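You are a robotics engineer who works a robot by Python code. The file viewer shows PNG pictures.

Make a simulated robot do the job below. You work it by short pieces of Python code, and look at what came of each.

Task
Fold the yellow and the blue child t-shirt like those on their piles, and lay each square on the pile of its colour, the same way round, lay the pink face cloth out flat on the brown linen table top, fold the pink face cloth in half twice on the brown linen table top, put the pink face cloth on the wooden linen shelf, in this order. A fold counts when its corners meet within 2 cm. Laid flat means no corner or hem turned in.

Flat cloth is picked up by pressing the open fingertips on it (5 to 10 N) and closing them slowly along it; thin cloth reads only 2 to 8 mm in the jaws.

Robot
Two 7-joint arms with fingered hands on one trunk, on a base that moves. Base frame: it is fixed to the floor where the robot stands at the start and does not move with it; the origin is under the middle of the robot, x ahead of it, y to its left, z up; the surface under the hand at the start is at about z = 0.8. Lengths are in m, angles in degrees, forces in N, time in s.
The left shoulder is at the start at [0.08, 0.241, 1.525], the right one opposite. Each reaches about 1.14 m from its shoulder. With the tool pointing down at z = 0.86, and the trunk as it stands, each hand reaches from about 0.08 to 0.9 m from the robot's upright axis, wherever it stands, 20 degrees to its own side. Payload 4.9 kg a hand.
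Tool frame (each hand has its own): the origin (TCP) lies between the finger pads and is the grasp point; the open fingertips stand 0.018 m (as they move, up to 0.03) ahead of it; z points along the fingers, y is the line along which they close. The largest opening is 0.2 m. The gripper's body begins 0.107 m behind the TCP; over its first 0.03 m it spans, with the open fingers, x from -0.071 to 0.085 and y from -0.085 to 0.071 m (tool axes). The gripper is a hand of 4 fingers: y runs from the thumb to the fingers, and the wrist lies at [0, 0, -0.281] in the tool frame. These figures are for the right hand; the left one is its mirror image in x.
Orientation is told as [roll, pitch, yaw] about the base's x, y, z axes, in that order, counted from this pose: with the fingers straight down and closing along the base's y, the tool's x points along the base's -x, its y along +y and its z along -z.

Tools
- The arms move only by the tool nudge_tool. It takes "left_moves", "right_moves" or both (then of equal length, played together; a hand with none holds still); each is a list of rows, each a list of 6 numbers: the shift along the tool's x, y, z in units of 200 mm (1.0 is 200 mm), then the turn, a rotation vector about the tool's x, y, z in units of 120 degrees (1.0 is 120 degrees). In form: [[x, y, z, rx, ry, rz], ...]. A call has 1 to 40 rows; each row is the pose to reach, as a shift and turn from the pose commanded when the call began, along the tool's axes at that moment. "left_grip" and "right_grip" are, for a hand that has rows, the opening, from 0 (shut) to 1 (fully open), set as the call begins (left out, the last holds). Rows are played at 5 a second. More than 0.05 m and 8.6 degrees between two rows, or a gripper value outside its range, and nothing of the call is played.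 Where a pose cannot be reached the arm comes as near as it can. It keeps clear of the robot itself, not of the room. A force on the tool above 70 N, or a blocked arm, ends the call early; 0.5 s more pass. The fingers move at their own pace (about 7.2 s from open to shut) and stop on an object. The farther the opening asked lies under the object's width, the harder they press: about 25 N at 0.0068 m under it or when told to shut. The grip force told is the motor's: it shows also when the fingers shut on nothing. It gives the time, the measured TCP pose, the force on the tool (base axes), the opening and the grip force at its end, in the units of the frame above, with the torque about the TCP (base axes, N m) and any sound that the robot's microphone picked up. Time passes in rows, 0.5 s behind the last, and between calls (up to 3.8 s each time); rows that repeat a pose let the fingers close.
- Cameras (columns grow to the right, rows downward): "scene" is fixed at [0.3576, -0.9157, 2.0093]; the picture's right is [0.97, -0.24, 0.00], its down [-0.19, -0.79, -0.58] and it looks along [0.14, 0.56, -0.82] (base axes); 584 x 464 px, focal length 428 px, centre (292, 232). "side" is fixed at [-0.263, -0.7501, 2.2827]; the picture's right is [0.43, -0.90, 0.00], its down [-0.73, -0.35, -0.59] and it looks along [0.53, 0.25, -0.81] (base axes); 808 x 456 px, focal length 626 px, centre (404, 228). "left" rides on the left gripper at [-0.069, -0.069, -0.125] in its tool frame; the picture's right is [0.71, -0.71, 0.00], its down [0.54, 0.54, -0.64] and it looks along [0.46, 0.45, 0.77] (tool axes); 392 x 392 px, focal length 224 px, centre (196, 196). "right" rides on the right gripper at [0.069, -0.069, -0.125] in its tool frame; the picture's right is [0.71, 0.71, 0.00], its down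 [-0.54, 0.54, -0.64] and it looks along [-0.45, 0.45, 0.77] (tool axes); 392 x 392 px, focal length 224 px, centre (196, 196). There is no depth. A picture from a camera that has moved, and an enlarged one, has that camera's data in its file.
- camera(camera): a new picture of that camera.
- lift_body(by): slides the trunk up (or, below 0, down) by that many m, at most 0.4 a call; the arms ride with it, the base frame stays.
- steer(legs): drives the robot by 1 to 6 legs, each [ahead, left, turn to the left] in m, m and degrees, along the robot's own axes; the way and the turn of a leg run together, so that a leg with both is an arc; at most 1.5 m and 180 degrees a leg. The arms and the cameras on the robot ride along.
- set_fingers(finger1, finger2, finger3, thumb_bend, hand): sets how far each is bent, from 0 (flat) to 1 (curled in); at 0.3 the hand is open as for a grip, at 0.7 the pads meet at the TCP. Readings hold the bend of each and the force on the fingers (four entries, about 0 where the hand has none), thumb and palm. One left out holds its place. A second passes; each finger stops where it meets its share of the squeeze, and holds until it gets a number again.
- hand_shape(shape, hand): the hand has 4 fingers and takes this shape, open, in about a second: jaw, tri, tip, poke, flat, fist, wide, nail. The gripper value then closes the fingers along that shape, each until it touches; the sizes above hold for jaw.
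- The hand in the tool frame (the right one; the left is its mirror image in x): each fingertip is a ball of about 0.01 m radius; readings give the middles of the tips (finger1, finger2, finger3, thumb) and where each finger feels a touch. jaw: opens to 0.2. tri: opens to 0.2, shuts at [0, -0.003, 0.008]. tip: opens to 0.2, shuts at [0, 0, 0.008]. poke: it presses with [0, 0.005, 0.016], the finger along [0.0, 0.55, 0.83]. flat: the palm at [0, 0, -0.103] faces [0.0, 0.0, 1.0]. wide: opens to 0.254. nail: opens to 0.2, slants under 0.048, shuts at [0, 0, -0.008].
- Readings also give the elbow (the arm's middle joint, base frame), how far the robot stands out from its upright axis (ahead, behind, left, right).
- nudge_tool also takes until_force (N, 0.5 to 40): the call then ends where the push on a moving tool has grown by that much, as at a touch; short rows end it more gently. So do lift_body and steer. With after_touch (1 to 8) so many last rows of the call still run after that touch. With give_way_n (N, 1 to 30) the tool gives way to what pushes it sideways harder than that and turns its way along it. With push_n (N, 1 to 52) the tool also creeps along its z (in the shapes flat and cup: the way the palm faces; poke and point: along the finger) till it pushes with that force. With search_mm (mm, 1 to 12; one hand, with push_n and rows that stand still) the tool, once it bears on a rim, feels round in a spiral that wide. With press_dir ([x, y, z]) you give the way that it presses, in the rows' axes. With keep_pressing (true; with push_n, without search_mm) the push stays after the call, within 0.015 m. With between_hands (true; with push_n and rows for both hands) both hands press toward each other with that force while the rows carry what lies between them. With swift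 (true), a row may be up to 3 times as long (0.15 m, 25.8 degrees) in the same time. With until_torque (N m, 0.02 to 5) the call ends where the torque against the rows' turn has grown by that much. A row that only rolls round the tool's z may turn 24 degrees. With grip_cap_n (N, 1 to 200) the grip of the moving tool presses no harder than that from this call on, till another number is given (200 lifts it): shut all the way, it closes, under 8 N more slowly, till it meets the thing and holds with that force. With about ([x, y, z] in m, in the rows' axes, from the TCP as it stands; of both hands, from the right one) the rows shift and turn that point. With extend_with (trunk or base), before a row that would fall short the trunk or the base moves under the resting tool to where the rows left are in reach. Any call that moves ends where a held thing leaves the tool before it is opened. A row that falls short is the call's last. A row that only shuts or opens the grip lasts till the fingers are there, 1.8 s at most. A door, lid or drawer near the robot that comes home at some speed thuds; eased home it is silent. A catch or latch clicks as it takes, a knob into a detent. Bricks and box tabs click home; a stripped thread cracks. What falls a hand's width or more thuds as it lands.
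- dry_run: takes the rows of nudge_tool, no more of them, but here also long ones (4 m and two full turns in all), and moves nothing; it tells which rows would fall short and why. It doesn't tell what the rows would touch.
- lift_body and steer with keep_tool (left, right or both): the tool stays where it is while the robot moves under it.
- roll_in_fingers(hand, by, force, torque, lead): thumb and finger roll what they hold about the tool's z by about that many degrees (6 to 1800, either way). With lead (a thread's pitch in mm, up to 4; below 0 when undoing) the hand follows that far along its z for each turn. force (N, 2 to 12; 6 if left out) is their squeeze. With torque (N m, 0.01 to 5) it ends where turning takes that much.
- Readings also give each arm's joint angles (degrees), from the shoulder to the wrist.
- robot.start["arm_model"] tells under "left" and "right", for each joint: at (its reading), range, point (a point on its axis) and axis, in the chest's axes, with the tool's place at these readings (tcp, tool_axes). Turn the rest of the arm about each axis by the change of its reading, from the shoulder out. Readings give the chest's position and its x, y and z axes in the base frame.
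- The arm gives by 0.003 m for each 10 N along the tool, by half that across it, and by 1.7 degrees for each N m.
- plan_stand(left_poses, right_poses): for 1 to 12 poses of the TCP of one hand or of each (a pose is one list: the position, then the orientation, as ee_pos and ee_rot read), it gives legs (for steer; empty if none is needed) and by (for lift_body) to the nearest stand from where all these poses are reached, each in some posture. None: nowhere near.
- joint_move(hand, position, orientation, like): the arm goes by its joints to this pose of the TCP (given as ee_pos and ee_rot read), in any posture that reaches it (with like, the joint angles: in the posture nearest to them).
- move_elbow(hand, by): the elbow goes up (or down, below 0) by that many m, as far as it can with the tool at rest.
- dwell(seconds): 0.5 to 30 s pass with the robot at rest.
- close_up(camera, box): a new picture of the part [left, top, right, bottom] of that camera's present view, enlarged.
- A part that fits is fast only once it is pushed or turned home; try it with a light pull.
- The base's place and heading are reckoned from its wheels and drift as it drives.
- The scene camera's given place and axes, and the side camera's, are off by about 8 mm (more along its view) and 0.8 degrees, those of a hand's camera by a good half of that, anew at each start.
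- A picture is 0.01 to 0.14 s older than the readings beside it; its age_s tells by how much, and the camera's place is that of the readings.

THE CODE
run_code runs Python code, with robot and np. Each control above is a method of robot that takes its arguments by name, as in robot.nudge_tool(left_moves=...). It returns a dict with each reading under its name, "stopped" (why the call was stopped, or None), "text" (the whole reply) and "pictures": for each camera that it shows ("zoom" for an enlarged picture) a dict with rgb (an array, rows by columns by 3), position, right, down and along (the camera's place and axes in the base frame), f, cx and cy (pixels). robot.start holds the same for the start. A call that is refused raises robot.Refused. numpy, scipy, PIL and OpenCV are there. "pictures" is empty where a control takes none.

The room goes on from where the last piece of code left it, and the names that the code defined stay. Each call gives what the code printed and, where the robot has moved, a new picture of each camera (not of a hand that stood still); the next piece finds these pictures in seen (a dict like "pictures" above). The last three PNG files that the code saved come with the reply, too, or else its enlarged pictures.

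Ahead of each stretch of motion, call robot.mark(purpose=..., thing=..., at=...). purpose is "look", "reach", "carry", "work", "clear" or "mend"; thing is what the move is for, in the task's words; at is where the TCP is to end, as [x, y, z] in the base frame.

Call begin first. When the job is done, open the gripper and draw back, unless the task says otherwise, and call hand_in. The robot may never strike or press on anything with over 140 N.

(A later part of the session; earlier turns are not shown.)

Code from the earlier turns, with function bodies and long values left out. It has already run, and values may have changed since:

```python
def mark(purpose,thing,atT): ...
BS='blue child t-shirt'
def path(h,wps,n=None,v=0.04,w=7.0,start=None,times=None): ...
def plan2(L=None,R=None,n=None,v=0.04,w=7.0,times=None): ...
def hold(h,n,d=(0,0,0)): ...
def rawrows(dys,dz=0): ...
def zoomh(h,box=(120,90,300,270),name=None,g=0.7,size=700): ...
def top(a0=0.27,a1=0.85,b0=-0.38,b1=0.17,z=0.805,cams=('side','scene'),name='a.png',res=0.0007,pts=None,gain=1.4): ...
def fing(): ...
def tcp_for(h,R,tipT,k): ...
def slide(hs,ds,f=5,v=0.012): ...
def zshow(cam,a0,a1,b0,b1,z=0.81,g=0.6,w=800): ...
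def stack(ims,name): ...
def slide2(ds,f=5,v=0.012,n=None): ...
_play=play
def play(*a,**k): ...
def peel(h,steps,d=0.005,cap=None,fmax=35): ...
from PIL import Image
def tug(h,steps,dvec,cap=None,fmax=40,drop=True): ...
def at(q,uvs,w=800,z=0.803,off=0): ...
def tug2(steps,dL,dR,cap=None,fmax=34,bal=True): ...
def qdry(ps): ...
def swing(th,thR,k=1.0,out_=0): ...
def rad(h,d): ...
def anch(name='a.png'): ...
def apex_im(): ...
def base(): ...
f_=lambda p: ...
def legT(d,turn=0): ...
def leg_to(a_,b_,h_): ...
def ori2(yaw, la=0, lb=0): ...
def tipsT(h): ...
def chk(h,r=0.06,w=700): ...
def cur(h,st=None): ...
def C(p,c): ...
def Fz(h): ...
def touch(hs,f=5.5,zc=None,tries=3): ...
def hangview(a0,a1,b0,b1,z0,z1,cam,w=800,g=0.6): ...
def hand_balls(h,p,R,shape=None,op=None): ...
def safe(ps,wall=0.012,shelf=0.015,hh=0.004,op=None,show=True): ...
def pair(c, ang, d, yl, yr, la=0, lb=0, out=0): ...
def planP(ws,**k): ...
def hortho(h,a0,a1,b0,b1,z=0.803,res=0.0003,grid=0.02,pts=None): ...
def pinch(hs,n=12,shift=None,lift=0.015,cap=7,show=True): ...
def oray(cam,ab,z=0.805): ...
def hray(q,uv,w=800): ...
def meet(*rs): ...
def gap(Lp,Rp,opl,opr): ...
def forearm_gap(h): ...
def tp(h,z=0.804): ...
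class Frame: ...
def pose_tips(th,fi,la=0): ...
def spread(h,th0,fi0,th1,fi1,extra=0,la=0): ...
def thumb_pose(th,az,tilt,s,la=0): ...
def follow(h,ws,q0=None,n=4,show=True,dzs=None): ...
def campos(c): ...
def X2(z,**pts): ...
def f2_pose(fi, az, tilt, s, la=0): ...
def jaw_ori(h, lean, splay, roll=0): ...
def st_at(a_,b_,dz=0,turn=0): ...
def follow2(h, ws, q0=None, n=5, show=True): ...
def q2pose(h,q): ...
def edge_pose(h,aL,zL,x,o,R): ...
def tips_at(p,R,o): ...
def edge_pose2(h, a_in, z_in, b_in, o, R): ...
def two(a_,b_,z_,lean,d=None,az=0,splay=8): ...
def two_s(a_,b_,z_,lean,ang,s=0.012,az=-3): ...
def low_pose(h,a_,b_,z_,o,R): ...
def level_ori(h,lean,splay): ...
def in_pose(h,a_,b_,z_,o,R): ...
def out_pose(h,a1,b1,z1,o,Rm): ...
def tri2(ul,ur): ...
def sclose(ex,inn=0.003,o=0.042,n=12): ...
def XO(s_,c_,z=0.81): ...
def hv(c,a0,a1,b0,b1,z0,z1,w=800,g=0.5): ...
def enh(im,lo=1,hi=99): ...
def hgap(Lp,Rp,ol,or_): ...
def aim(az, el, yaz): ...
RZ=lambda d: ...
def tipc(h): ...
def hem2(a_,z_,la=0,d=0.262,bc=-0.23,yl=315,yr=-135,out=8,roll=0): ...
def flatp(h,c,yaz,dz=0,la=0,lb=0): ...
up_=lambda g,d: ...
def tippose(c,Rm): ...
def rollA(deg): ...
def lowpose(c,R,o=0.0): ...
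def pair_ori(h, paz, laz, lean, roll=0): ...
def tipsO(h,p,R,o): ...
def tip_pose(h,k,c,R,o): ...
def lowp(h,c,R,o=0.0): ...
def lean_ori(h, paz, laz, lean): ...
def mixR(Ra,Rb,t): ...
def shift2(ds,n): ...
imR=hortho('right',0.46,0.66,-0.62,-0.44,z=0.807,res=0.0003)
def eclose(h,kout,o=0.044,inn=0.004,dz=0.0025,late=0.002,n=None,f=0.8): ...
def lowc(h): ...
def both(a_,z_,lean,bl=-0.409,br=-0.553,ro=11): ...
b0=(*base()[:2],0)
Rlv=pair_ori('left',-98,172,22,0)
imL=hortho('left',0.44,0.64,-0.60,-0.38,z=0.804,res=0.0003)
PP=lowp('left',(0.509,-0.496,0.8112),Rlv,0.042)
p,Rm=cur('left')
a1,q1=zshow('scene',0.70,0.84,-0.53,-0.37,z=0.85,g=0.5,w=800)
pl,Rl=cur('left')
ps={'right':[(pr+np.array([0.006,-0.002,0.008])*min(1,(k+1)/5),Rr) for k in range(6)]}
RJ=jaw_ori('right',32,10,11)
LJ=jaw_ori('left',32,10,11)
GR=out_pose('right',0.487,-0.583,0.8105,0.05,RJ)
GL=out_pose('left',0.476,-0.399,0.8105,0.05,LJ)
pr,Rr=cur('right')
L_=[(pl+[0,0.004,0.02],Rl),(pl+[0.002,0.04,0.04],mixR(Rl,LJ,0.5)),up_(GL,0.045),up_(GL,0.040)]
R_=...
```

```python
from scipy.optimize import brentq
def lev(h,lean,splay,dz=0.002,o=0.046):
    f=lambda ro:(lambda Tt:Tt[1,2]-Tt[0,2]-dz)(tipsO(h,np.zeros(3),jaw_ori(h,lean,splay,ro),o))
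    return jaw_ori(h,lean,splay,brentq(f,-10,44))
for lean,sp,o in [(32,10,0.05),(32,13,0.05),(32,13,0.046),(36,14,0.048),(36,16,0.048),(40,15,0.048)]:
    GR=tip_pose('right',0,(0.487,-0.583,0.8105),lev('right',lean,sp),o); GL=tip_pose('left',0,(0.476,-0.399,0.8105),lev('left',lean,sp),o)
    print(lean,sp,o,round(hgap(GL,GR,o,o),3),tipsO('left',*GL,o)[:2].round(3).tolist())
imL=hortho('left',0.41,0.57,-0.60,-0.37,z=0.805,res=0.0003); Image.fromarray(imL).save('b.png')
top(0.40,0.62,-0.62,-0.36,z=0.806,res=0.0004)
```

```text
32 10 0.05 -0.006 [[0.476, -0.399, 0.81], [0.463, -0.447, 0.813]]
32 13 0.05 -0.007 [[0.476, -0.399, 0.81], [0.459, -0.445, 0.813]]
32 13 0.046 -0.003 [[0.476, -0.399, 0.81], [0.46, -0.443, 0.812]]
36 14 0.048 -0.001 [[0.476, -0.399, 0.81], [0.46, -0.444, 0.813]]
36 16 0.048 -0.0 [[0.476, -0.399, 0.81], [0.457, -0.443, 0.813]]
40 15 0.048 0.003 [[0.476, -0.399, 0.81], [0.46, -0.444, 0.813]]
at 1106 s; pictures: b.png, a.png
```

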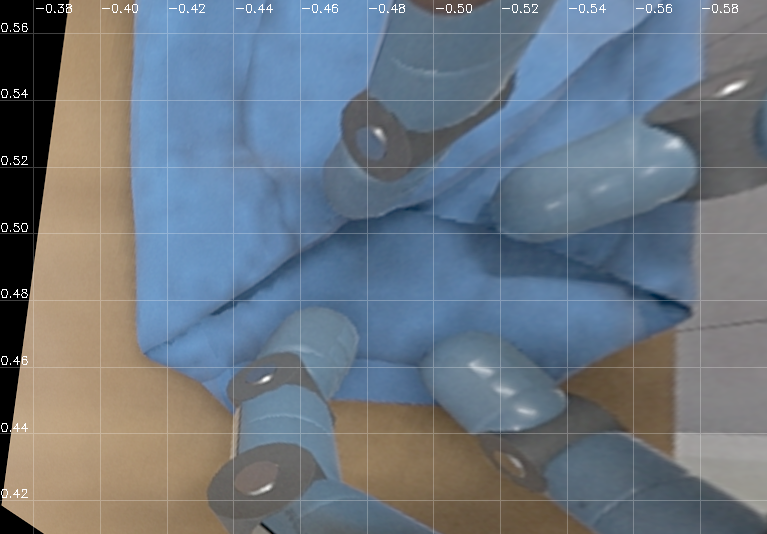

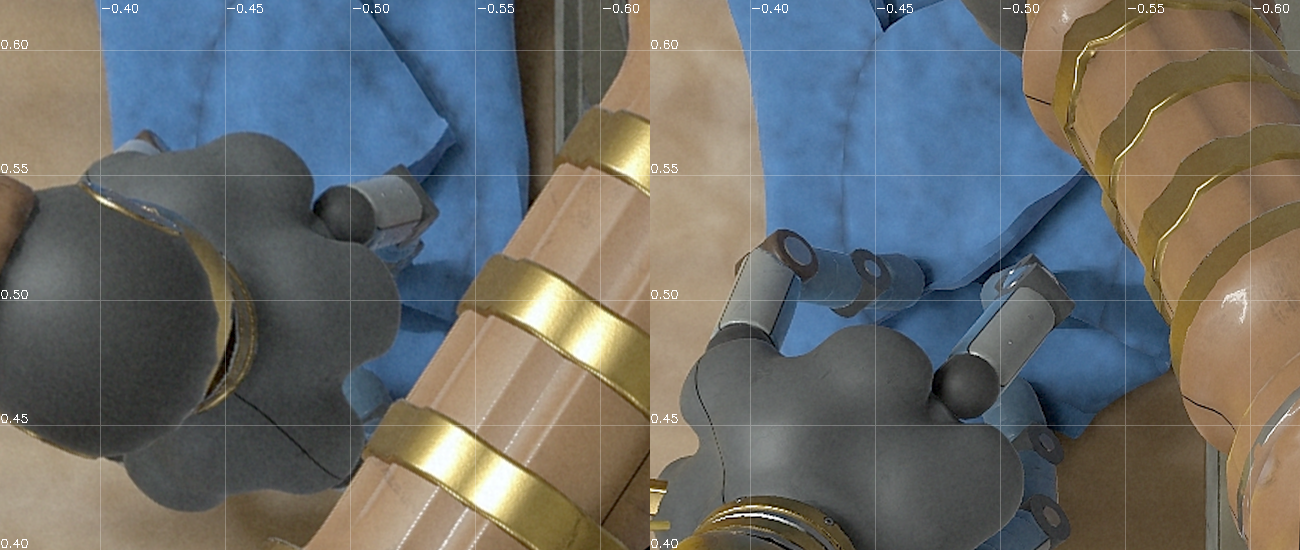

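```python
def closed_of(h,G,o,inn=0.001):
    T0=tipsO(h,*G,o); T1=tipsO(h,*G,0.004); d=T0[:2].mean(0)-T1[:2].mean(0); u=T0[1]-T0[0]; u[2]=0; u/=np.linalg.norm(u)
    return (G[0]+d+inn*u,G[1])
for lean,sp,o in [(32,10,0.05),(36,12,0.05),(36,14,0.05),(40,12,0.05),(40,15,0.05),(45,14,0.05)]:
    GR=tip_pose('right',0,(0.500,-0.581,0.8105),lev('right',lean,sp),o); GL=tip_pose('left',0,(0.489,-0.400,0.8105),lev('left',lean,sp),o)
    CL,CR=closed_of('left',GL,o),closed_of('right',GR,o)
    zm=(lambda P,r:(P[:,2]-r).min())(*hand_balls('left',*GL,op=o))
    print(lean,sp,o,'oo %.3f co %.3f oc %.3f cc %.3f'%(hgap(GL,GR,o,o),hgap(CL,GR,0,o),hgap(GL,CR,o,0),hgap(CL,CR,0,0)),tipsO('left',*GL,o)[:2].round(3).tolist(),round(zm,3))
```

```text
32 10 0.05 oo -0.009 co 0.012 oc 0.001 cc 0.008 [[0.489, -0.4, 0.81], [0.476, -0.448, 0.813]] 0.8
36 12 0.05 oo -0.006 co 0.013 oc 0.004 cc 0.011 [[0.489, -0.4, 0.81], [0.475, -0.447, 0.813]] 0.8
36 14 0.05 oo -0.006 co 0.014 oc 0.005 cc 0.013 [[0.489, -0.4, 0.81], [0.472, -0.447, 0.813]] 0.8
40 12 0.05 oo -0.003 co 0.015 oc 0.007 cc 0.014 [[0.489, -0.4, 0.81], [0.476, -0.448, 0.813]] 0.8
40 15 0.05 oo -0.002 co 0.016 oc 0.009 cc 0.016 [[0.489, -0.4, 0.81], [0.472, -0.446, 0.813]] 0.8
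45 14 0.05 oo 0.002 co 0.019 oc 0.012 cc 0.018 [[0.489, -0.4, 0.81], [0.474, -0.447, 0.813]] 0.799
at 1106 s; pictures: none, as the robot has not moved
```

```python
o=0.05
LJ=lev('left',36,12,dz=0.001,o=o); RJ=lev('right',36,12,dz=0.001,o=o)
GL=tip_pose('left',0,(0.490,-0.399,0.8104),LJ,o); GR=tip_pose('right',0,(0.501,-0.582,0.8104),RJ,o)
HR=(GR[0]+np.array([0.012,-0.022,0.035]),RJ)
pr,Rr=cur('right'); pl,Rl=cur('left')
L_=[(pl+[0,0.004,0.02],Rl),(pl+[0.01,0.045,0.036],mixR(Rl,LJ,0.6)),up_(GL,0.026),up_(GL,0.012)]
R_=[(pr+[-0.012,-0.003,0.024],Rr),(np.array([0.68,-0.57,0.905]),mixR(Rr,RJ,0.4)),(np.array([0.57,-0.578,0.885]),mixR(Rr,RJ,0.9)),HR]
ps=plan2(L=L_,R=R_,v=0.03,times=[0.18,0.45,0.8,1]); safe(ps,op=0.05)
print([round(hgap(l,r_,o,o),3) for l,r_ in zip(ps['left'],ps['right'])],hgap(GL,HR,o,o))
follow2('left',[(GL[0],GL[1],b0)]); follow2('right',[(GR[0],GR[1],b0)])
mark('reach',BS,GL[0])
r=_play(ps,lg=o/0.2,rg_=o/0.2)
top(0.56,0.87,-0.62,-0.34,z=0.845,res=0.0005)
imL=hortho('left',0.41,0.57,-0.52,-0.37,z=0.806,res=0.0003); imR=hortho('right',0.41,0.57,-0.62,-0.47,z=0.806,res=0.0003); Image.fromarray(np.hstack([imL,imR])).save('b.png')
a1,q1=zshow('scene',0.62,0.84,-0.58,-0.38,z=0.85,g=0.5,w=900); Image.fromarray(a1).save('c.png')
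```

```text
left 12 rows; wall gap 0.327 shelf gap 0.248 zmin 0.807
right 12 rows; wall gap 0.044 shelf gap 0.111 zmin 0.835
hand-hand gap 0.023
[np.float64(0.127), np.float64(0.123), np.float64(0.116), np.float64(0.094), np.float64(0.07), np.float64(0.058), np.float64(0.046), np.float64(0.043), np.float64(0.048), np.float64(0.042), np.float64(0.03), np.float64(0.023)] 0.028125179167130296
[ 0.5  -0.43  0.83] [   1.   87. -130.  108.   30.  -65.  -15.] el [ 0.44 -0.06  1.31] err 0.000 fa gap 0.216 lim 3 17
[ 0.51 -0.55  0.83] [  66.   87. -136.  124.   11.  -39.  -51.] el [ 0.19 -0.91  1.3 ] err 0.000 fa gap 0.332 lim 3 11
t 1108.8 stopped None {}
  left [ 0.4952 -0.4269  0.8425] z [ 0.57 -0.21 -0.79] y [-0.76 -0.5  -0.42] F [-0.9  0.2 -1.3] w 0.0482 gf 0.0 q [  -2   88 -129  109   31  -67  -14] el [ 0.44 -0.07  1.32]
  right [ 0.5195 -0.5771  0.8665] z [ 0.58  0.21 -0.79] y [-0.75  0.5  -0.42] F [ 0.7 -0.6 -1.2] w 0.0492 gf 0.1 q [  70   92 -134  126   14  -35  -53] el [ 0.17 -0.92  1.35]
at 1109 s; pictures: scene, right, left, side, a.png, b.png, c.png
```

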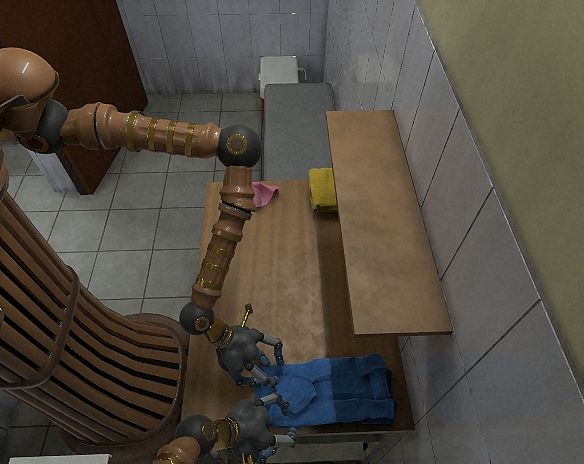

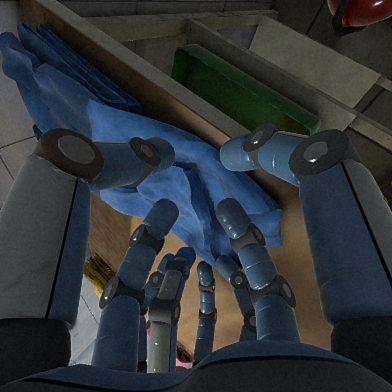

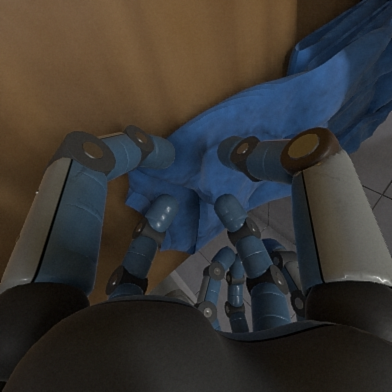

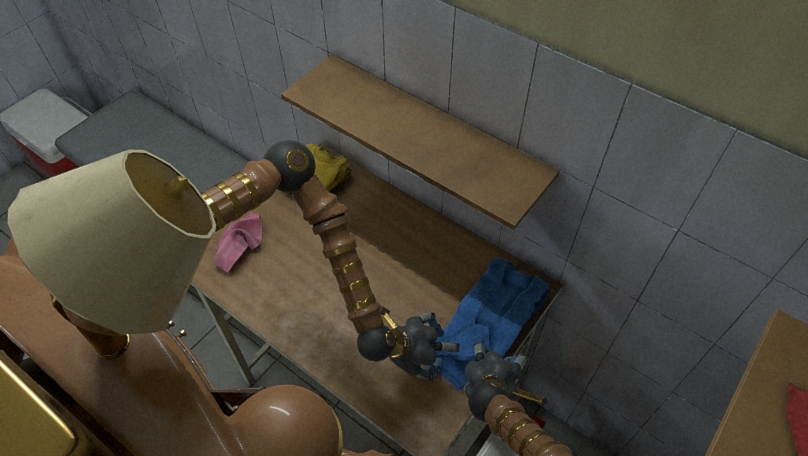

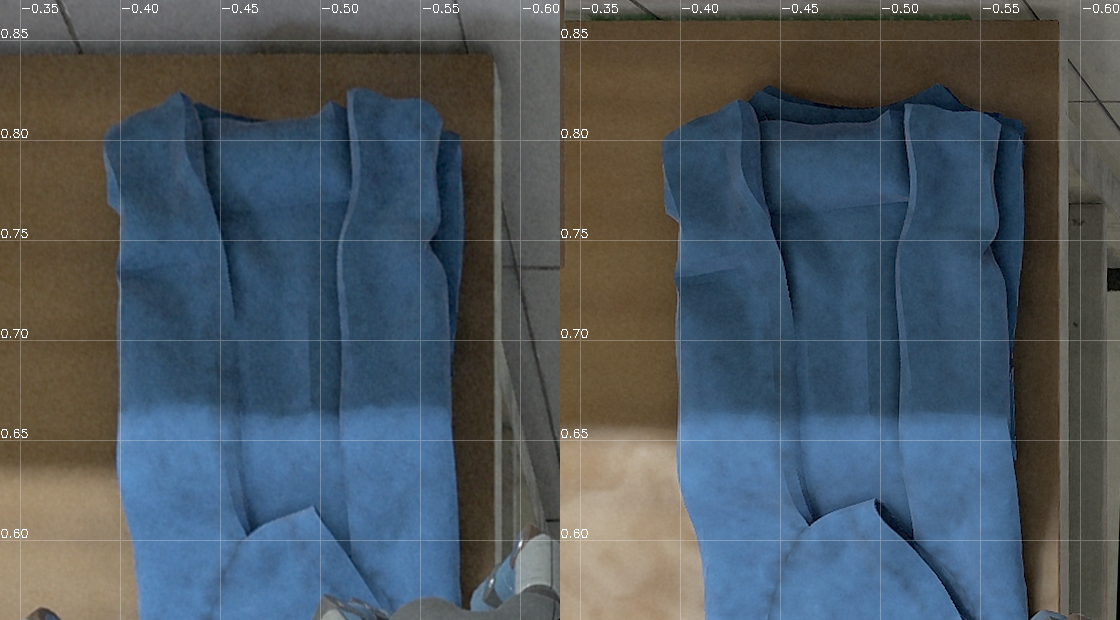

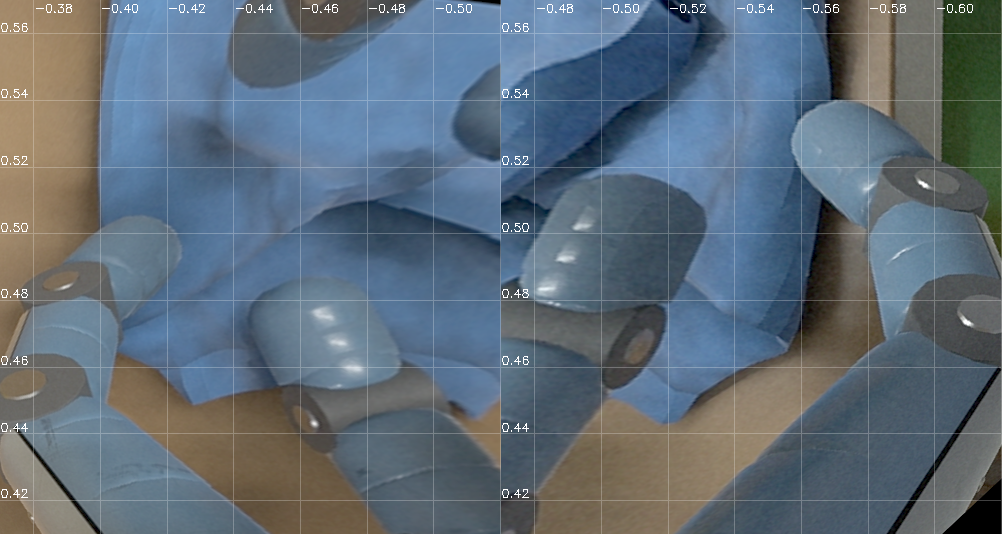

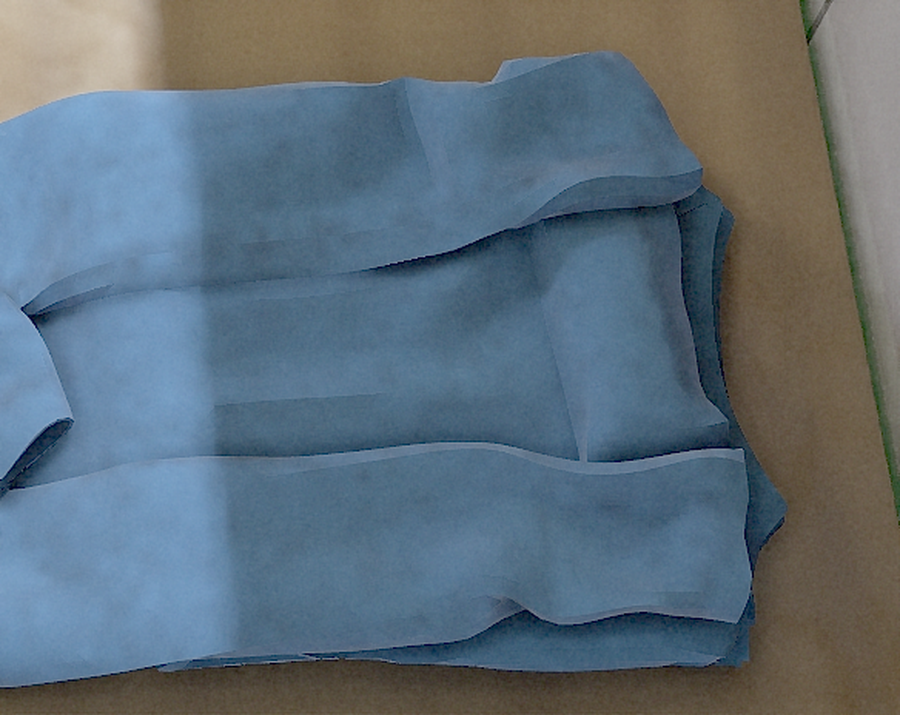

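```python
GL=tip_pose('left',0,(0.490,-0.388,0.8102),LJ,o)
r=_play(plan2(L=[up_(GL,0.009),GL],n=5))
print(tipsT('left').round(4))
a1,qL=zoomh('left',(100,80,300,280),name='c.png')
```

```text
t 1110.2 stopped None {'left_touch': [[-0.0414, 0.0058, 0.0138], None, None, None]}
  left [ 0.4964 -0.4156  0.8321] z [ 0.57 -0.21 -0.79] y [-0.76 -0.5  -0.41] F [-1.5  1.1  3. ] w 0.0482 gf 0.0 q [   0   87 -130  110   29  -66  -14] el [ 0.44 -0.06  1.31]
  right [ 0.5198 -0.577   0.8667] z [ 0.58  0.2  -0.79] y [-0.75  0.5  -0.42] F [ 0.6 -0.2 -1.3] w 0.0492 gf 0.0 q [  70   92 -134  126   14  -35  -53] el [ 0.17 -0.92  1.35]
[[ 0.4904 -0.3886  0.8108]
 [ 0.4761 -0.4336  0.8115]
 [ 0.5118 -0.4455  0.8416]
 [ 0.5288 -0.3995  0.8393]]
at 1110 s; pictures: scene, left, side, c.png
```

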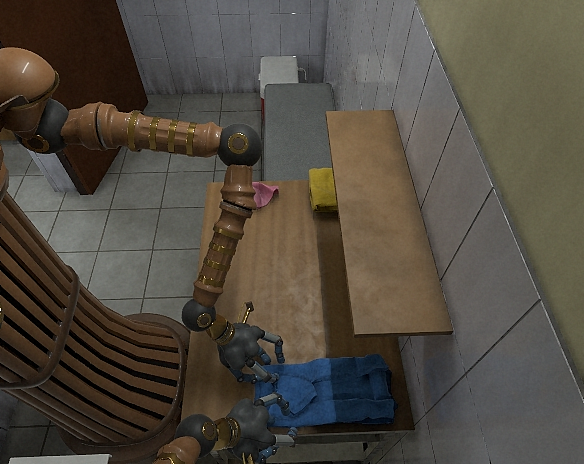

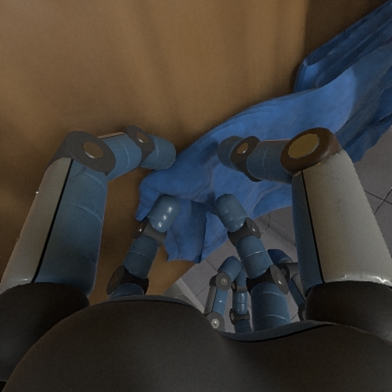

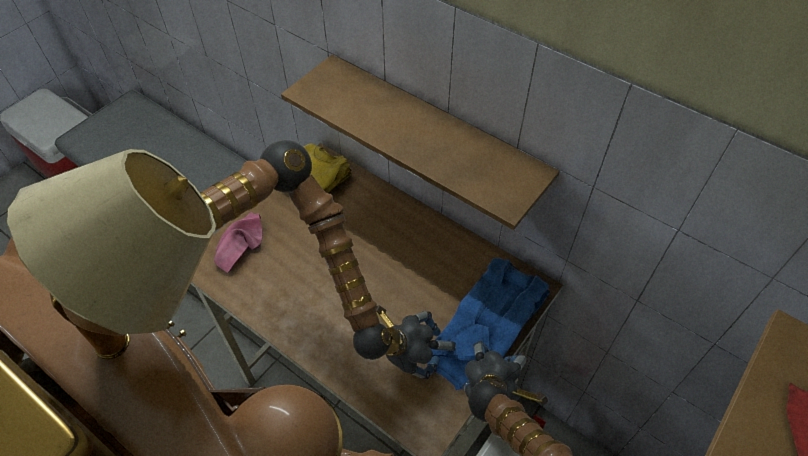

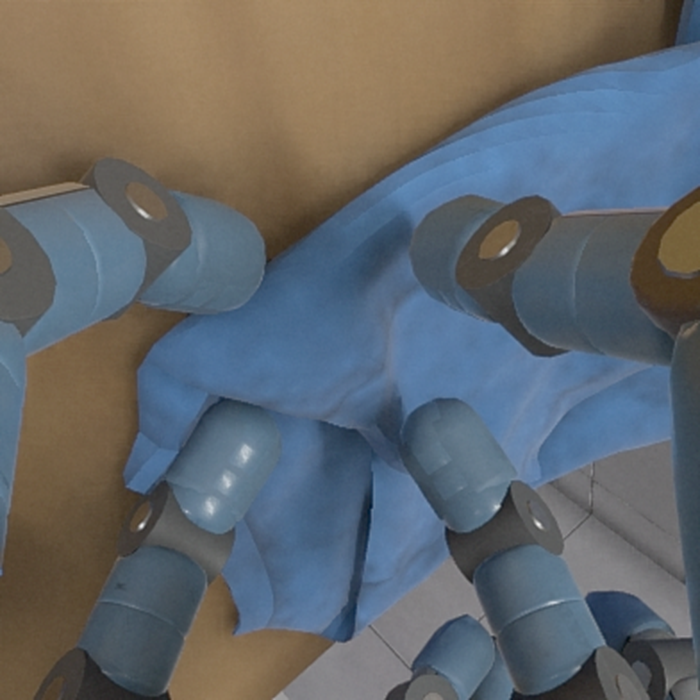

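```python
mark('work',BS,cur('left')[0])
r=_play({'left':eclose('left',0,o=0.049,inn=0.001,dz=0.0,late=0.004,f=1.0)},lg=0,grip_cap_n=8)
print(tipsT('left').round(4))
imR=hortho('right',0.41,0.57,-0.62,-0.47,z=0.806,res=0.0003); Image.fromarray(imR).save('b.png')
a1,qL=zoomh('left',(100,80,300,280),name='c.png')
```

```text
t 1112.9 stopped None {}
  left [ 0.4842 -0.412   0.827 ] z [ 0.58 -0.21 -0.79] y [-0.76 -0.5  -0.42] F [-0.9  0.9  5. ] w 0.0 gf 8.3 q [  -1   87 -131  111   28  -67  -12] el [ 0.44 -0.06  1.31]
  right [ 0.5198 -0.5768  0.8666] z [ 0.58  0.2  -0.79] y [-0.75  0.5  -0.42] F [ 0.5 -0.4 -1.4] w 0.0492 gf 0.2 q [  70   92 -134  126   14  -35  -53] el [ 0.17 -0.92  1.35]
[[ 0.4888 -0.4052  0.8118]
 [ 0.4823 -0.4237  0.8131]
 [ 0.4935 -0.4224  0.8237]
 [ 0.4981 -0.4101  0.8215]]
at 1113 s; pictures: scene, left, side, b.png, c.png
```

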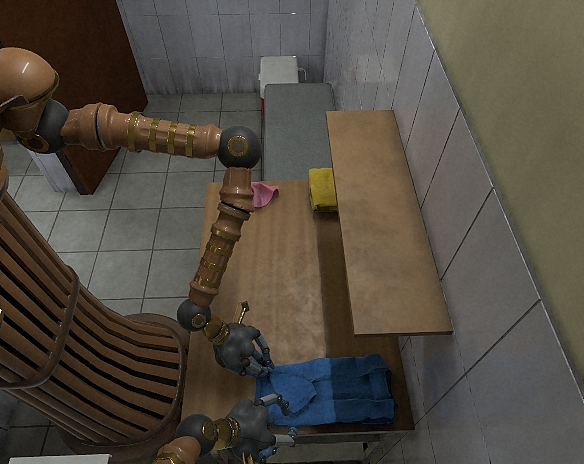

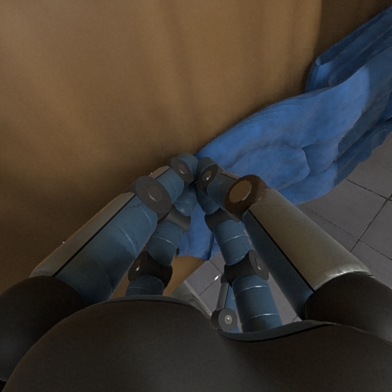

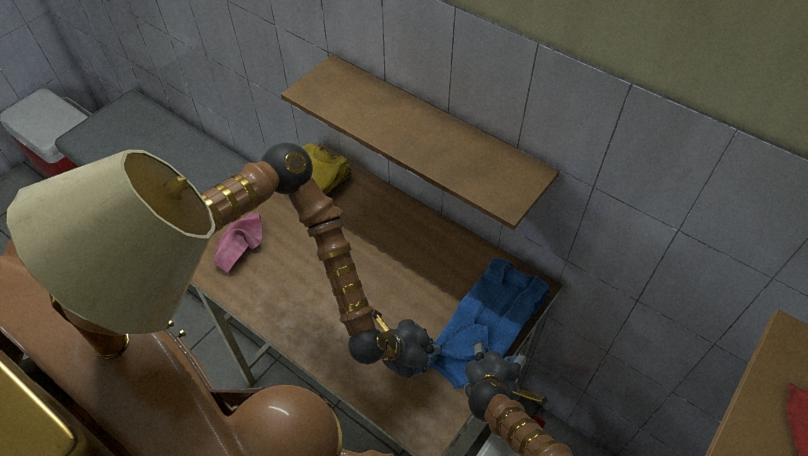

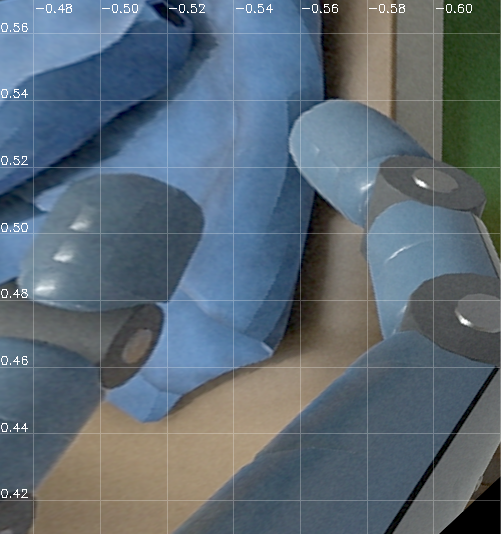

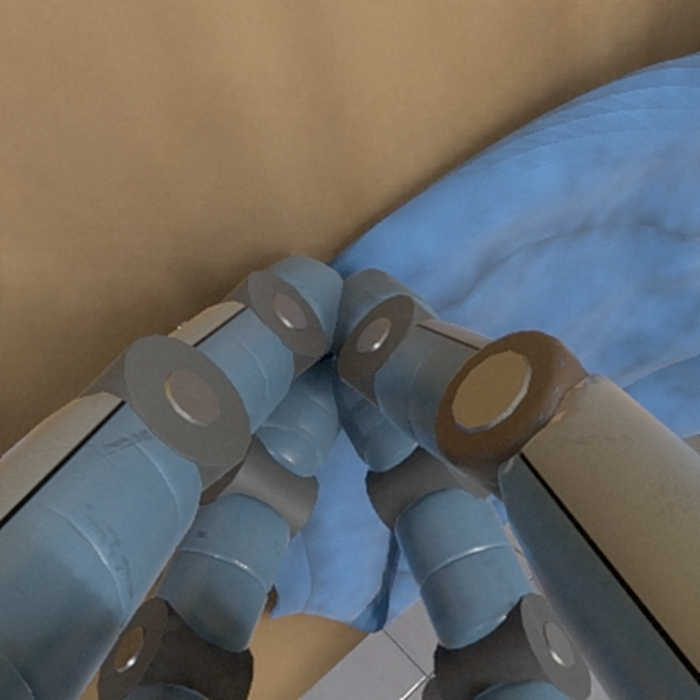

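```python
GR=tip_pose('right',0,(0.490,-0.5715,0.8104),RJ,o)
pl,Rl=cur('left'); Lw=(pl+np.array([0,0.003,0.002]),Rl)
print(hgap(Lw,GR,0,o),hgap(Lw,up_(GR,0.015),0,o),hgap(Lw,closed_of('right',GR,o),0,0))
ps=plan2(L=[Lw,Lw],R=[up_(GR,0.018),GR],n=7)
print([round(hgap(l,r_,0,o),3) for l,r_ in zip(ps['left'],ps['right'])])
mark('reach',BS,GR[0])
r=_play(ps)
print(tipsT('right').round(4))
a1,qR=zoomh('right',(100,80,300,280),name='c.png')
```

```text
0.00743199341431283 0.013092572457242447 0.014040321325852983
[np.float64(0.048), np.float64(0.037), np.float64(0.025), np.float64(0.017), np.float64(0.014), np.float64(0.009), np.float64(0.007)]
t 1114.9 stopped None {'right_touch': [[0.0413, 0.0059, 0.014], None, None, None]}
  left [ 0.4838 -0.4095  0.828 ] z [ 0.57 -0.21 -0.79] y [-0.76 -0.5  -0.41] F [-0.2 -0.6 -0.4] w 0.0 gf 3.6 q [   0   87 -131  111   28  -67  -12] el [ 0.44 -0.06  1.31]
  right [ 0.4956 -0.5446  0.8325] z [ 0.57  0.21 -0.79] y [-0.76  0.5  -0.42] F [-1.6  0.3  0.6] w 0.0493 gf 0.2 q [  70   86 -136  127    9  -40  -53] el [ 0.17 -0.91  1.3 ]
[[ 0.4894 -0.5719  0.8103]
 [ 0.4746 -0.5257  0.8123]
 [ 0.5109 -0.513   0.8415]
 [ 0.5268 -0.5605  0.8404]]
at 1115 s; pictures: scene, right, side, c.png
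```

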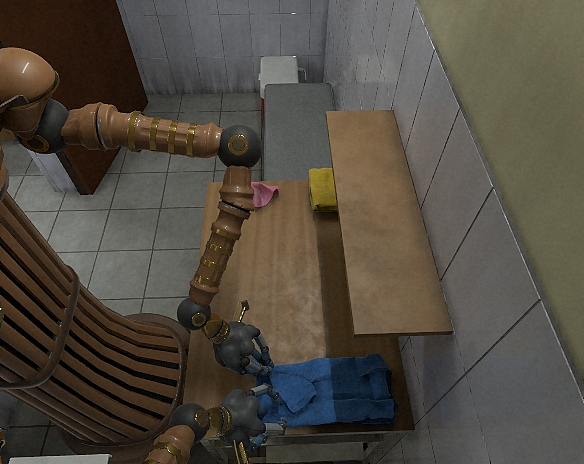

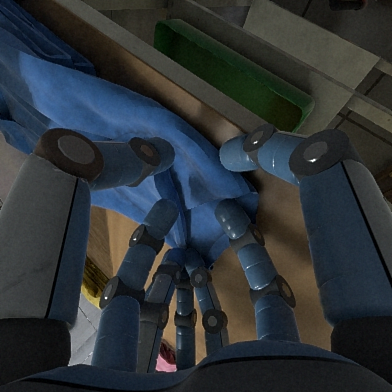

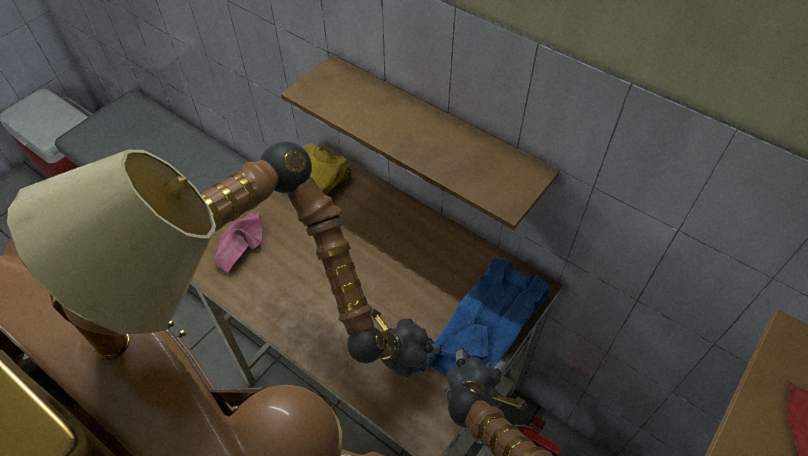

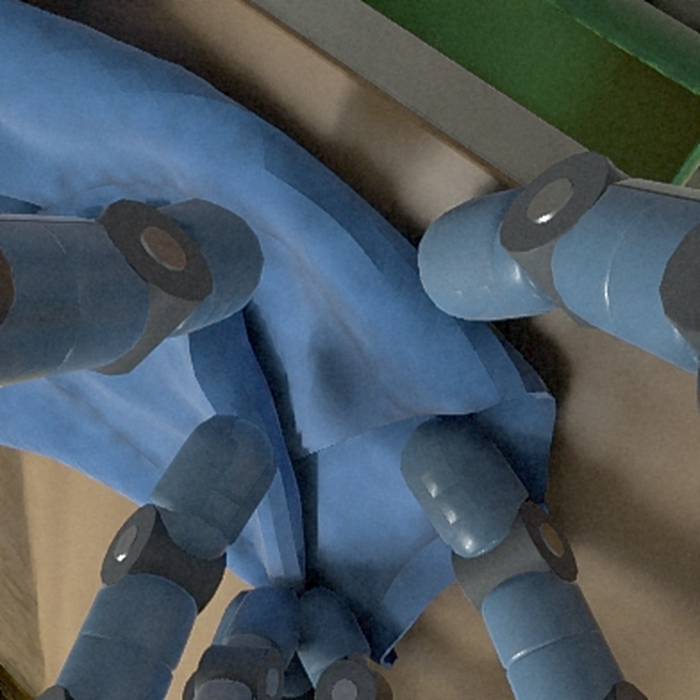

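```python
mark('work',BS,(0.79,-0.484,0.88))
r=_play({'right':eclose('right',0,o=0.0495,inn=0.002,dz=-0.0006,late=0.004,f=1.0)},rg_=0,grip_cap_n=8)
print(tipsT('right').round(4))
def sh2(a_,z_,lean=36,bl=-0.415,br=-0.549,sp=12):
    return lowp('left',(a_,bl,z_+0.003),lev('left',lean,sp,dz=0.001,o=0.05)),lowp('right',(a_,br,z_+0.003),lev('right',lean,sp,dz=0.001,o=0.05))
ws=[sh2(0.490,0.845,bl=-0.413,br=-0.547),sh2(0.515,0.895)]
ps=planP(ws,n=8); safe(ps)
r=_play(ps)
print(tipsT('left').round(4));print(tipsT('right').round(4))
top(0.40,0.87,-0.62,-0.34,z=0.85,res=0.0006)
a1,qL=zoomh('left',(60,60,360,360)); a2,qR=zoomh('right',(40,60,340,360)); Image.fromarray(np.hstack([a1,a2])).save('c.png')
```

```text
t 1118.0 stopped None {}
  left [ 0.4839 -0.4095  0.8281] z [ 0.57 -0.21 -0.79] y [-0.76 -0.5  -0.41] F [-0.1 -0.3 -0.2] w 0.0 gf 3.8 q [   0   87 -131  111   28  -67  -12] el [ 0.44 -0.06  1.31]
  right [ 0.4828 -0.5462  0.8252] z [ 0.57  0.21 -0.79] y [-0.76  0.5  -0.42] F [ 1.1  0.  -0.3] w 0.0 gf 5.1 q [  71   85 -138  127    7  -40  -53] el [ 0.16 -0.92  1.29]
[[ 0.4844 -0.5578  0.8115]
 [ 0.4805 -0.5382  0.8133]
 [ 0.4921 -0.5354  0.8223]
 [ 0.496  -0.5497  0.8222]]
left 8 rows; wall gap 0.319 shelf gap 0.213 zmin 0.812
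right 8 rows; wall gap 0.319 shelf gap 0.238 zmin 0.809
hand-hand gap 0.009
t 1120.1 stopped None {}
  left [ 0.5159 -0.4155  0.9083] z [ 0.57 -0.2  -0.79] y [-0.75 -0.51 -0.42] F [-0.6  0.6 -1.3] w 0.0 gf 4.0 q [   2   95 -126  114   37  -66  -17] el [ 0.44 -0.05  1.37]
  right [ 0.5163 -0.5486  0.9091] z [ 0.57  0.21 -0.79] y [-0.76  0.5  -0.42] F [-2.6 -1.4 -2.3] w 0.0 gf 7.9 q [  68   97 -131  131   18  -38  -51] el [ 0.18 -0.91  1.38]
[[ 0.5204 -0.4078  0.8926]
 [ 0.5153 -0.4262  0.8937]
 [ 0.5274 -0.4269  0.9025]
 [ 0.5309 -0.4138  0.9013]]
[[ 0.5179 -0.5601  0.8954]
 [ 0.514  -0.5406  0.8972]
 [ 0.5248 -0.5388  0.9054]
 [ 0.5292 -0.5515  0.9057]]
at 1120 s; pictures: scene, right, left, side, a.png, c.png
```

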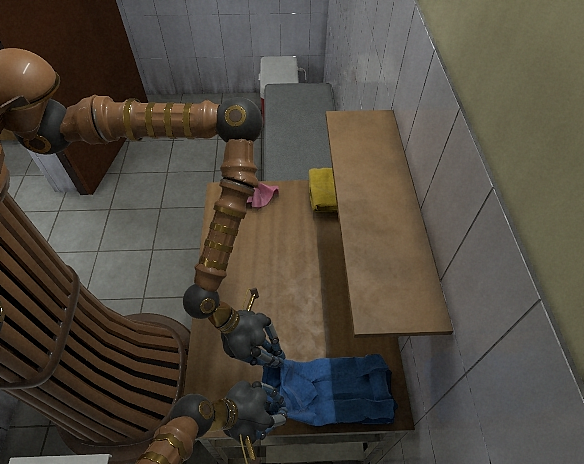

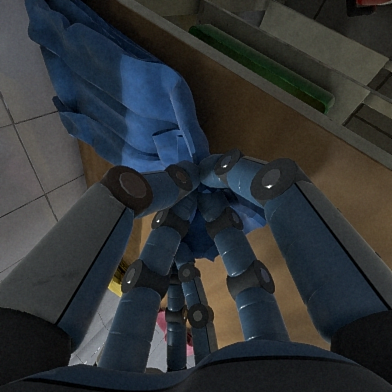

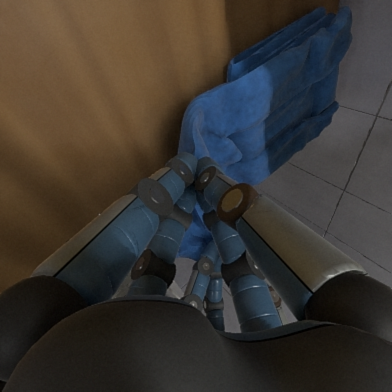

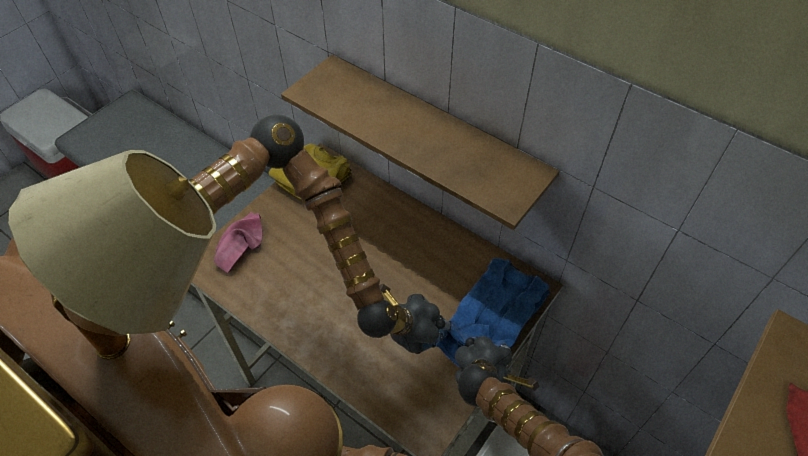

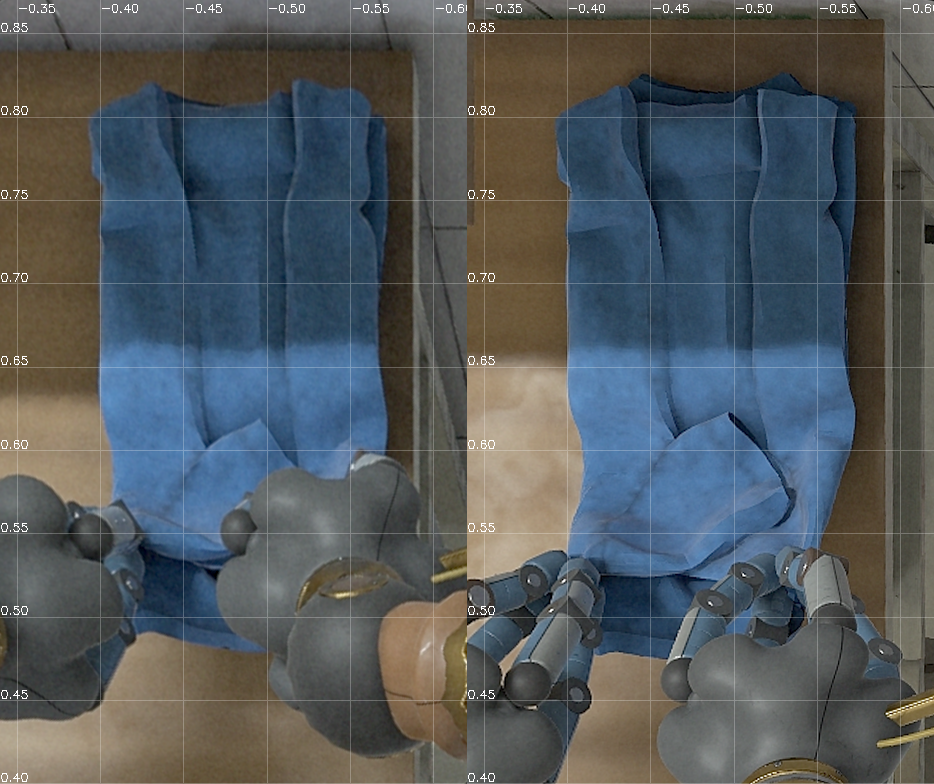

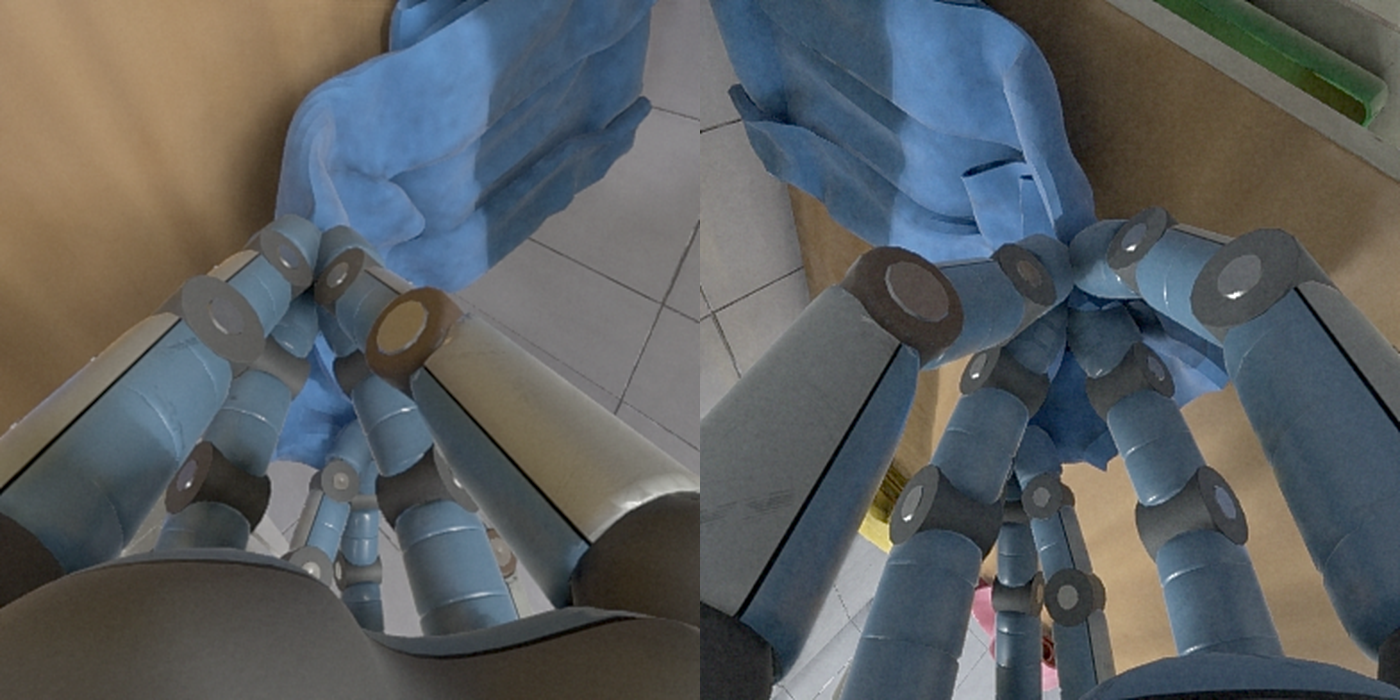

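```python
ws=[sh2(0.565,0.940,36,-0.415,-0.551),sh2(0.635,0.958,37,-0.414,-0.552),sh2(0.705,0.945,38,-0.413,-0.553),sh2(0.755,0.912,38,-0.413,-0.553),sh2(0.778,0.885,37,-0.413,-0.553)]
follow2('left',[(w[0][0],w[0][1],b0) for w in ws]); follow2('right',[(w[1][0],w[1][1],b0) for w in ws])
ps=planP(ws,n=18); safe(ps)
r=_play(ps)
top(0.56,0.87,-0.62,-0.34,z=0.86,res=0.0005)
a1,qL=zoomh('left',(0,60,330,390)); a2,qR=zoomh('right',(60,60,390,390)); Image.fromarray(np.hstack([a1,a2])).save('c.png')
a2,q2=zshow('side',0.60,0.84,-0.57,-0.39,z=0.86,g=0.5,w=1000); Image.fromarray(a2).save('b.png')
```

```text
[ 0.57 -0.42  0.95] [   6.  100. -124.  111.   43.  -58.  -25.] el [ 0.44 -0.02  1.42] err 0.000 fa gap 0.221 lim 3 23
[ 0.64 -0.41  0.97] [   6.  102. -124.  102.   47.  -52.  -32.] el [ 0.43 -0.02  1.43] err 0.000 fa gap 0.161 lim 2 22
[ 0.71 -0.41  0.96] [   5.   99. -125.   91.   50.  -46.  -38.] el [ 0.44 -0.03  1.41] err 0.000 fa gap 0.095 lim 3 21
[ 0.76 -0.41  0.93] [   3.   95. -127.   80.   52.  -40.  -45.] el [ 0.44 -0.04  1.37] err 0.000 fa gap 0.052 lim 3 19
[ 0.78 -0.41  0.9 ] [   1.   92. -128.   72.   56.  -36.  -50.] el [ 0.44 -0.06  1.35] err 0.000 fa gap 0.042 lim 3 18
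[ 0.57 -0.55  0.95] [  61.  103. -127.  126.   28.  -34.  -51.] el [ 0.23 -0.88  1.43] err 0.000 fa gap 0.255 lim 3 19
[ 0.64 -0.55  0.97] [  55.  106. -127.  117.   35.  -28.  -53.] el [ 0.26 -0.85  1.46] err 0.000 fa gap 0.197 lim 2 17
[ 0.71 -0.55  0.96] [  49.  105. -130.  106.   40.  -23.  -55.] el [ 0.3  -0.82  1.45] err 0.000 fa gap 0.145 lim 3 17
[ 0.76 -0.55  0.93] [  42.  102. -134.   95.   43.  -18.  -57.] el [ 0.34 -0.79  1.42] err 0.000 fa gap 0.117 lim 3 13
[ 0.78 -0.55  0.9 ] [  38.  101. -138.   88.   47.  -13.  -58.] el [ 0.36 -0.76  1.41] err 0.000 fa gap 0.111 lim 3 8
left 18 rows; wall gap 0.058 shelf gap 0.043 zmin 0.875
right 18 rows; wall gap 0.058 shelf gap 0.082 zmin 0.875
hand-hand gap 0.009
t 1124.4 stopped None {}
  left [ 0.7789 -0.4132  0.8996] z [ 0.59 -0.21 -0.78] y [-0.74 -0.51 -0.43] F [-2.1 -0.4 -0.9] w 0.0 gf 4.3 q [   1   91 -125   75   52  -41  -49] el [ 0.44 -0.05  1.34]
  right [ 0.7786 -0.5546  0.8994] z [ 0.59  0.2  -0.78] y [-0.74  0.51 -0.43] F [-1.1 -1.8 -1.7] w 0.0 gf 8.3 q [  41  101 -137   91   43  -14  -57] el [ 0.34 -0.78  1.41]
at 1124 s; pictures: scene, right, left, side, a.png, c.png, b.png
```

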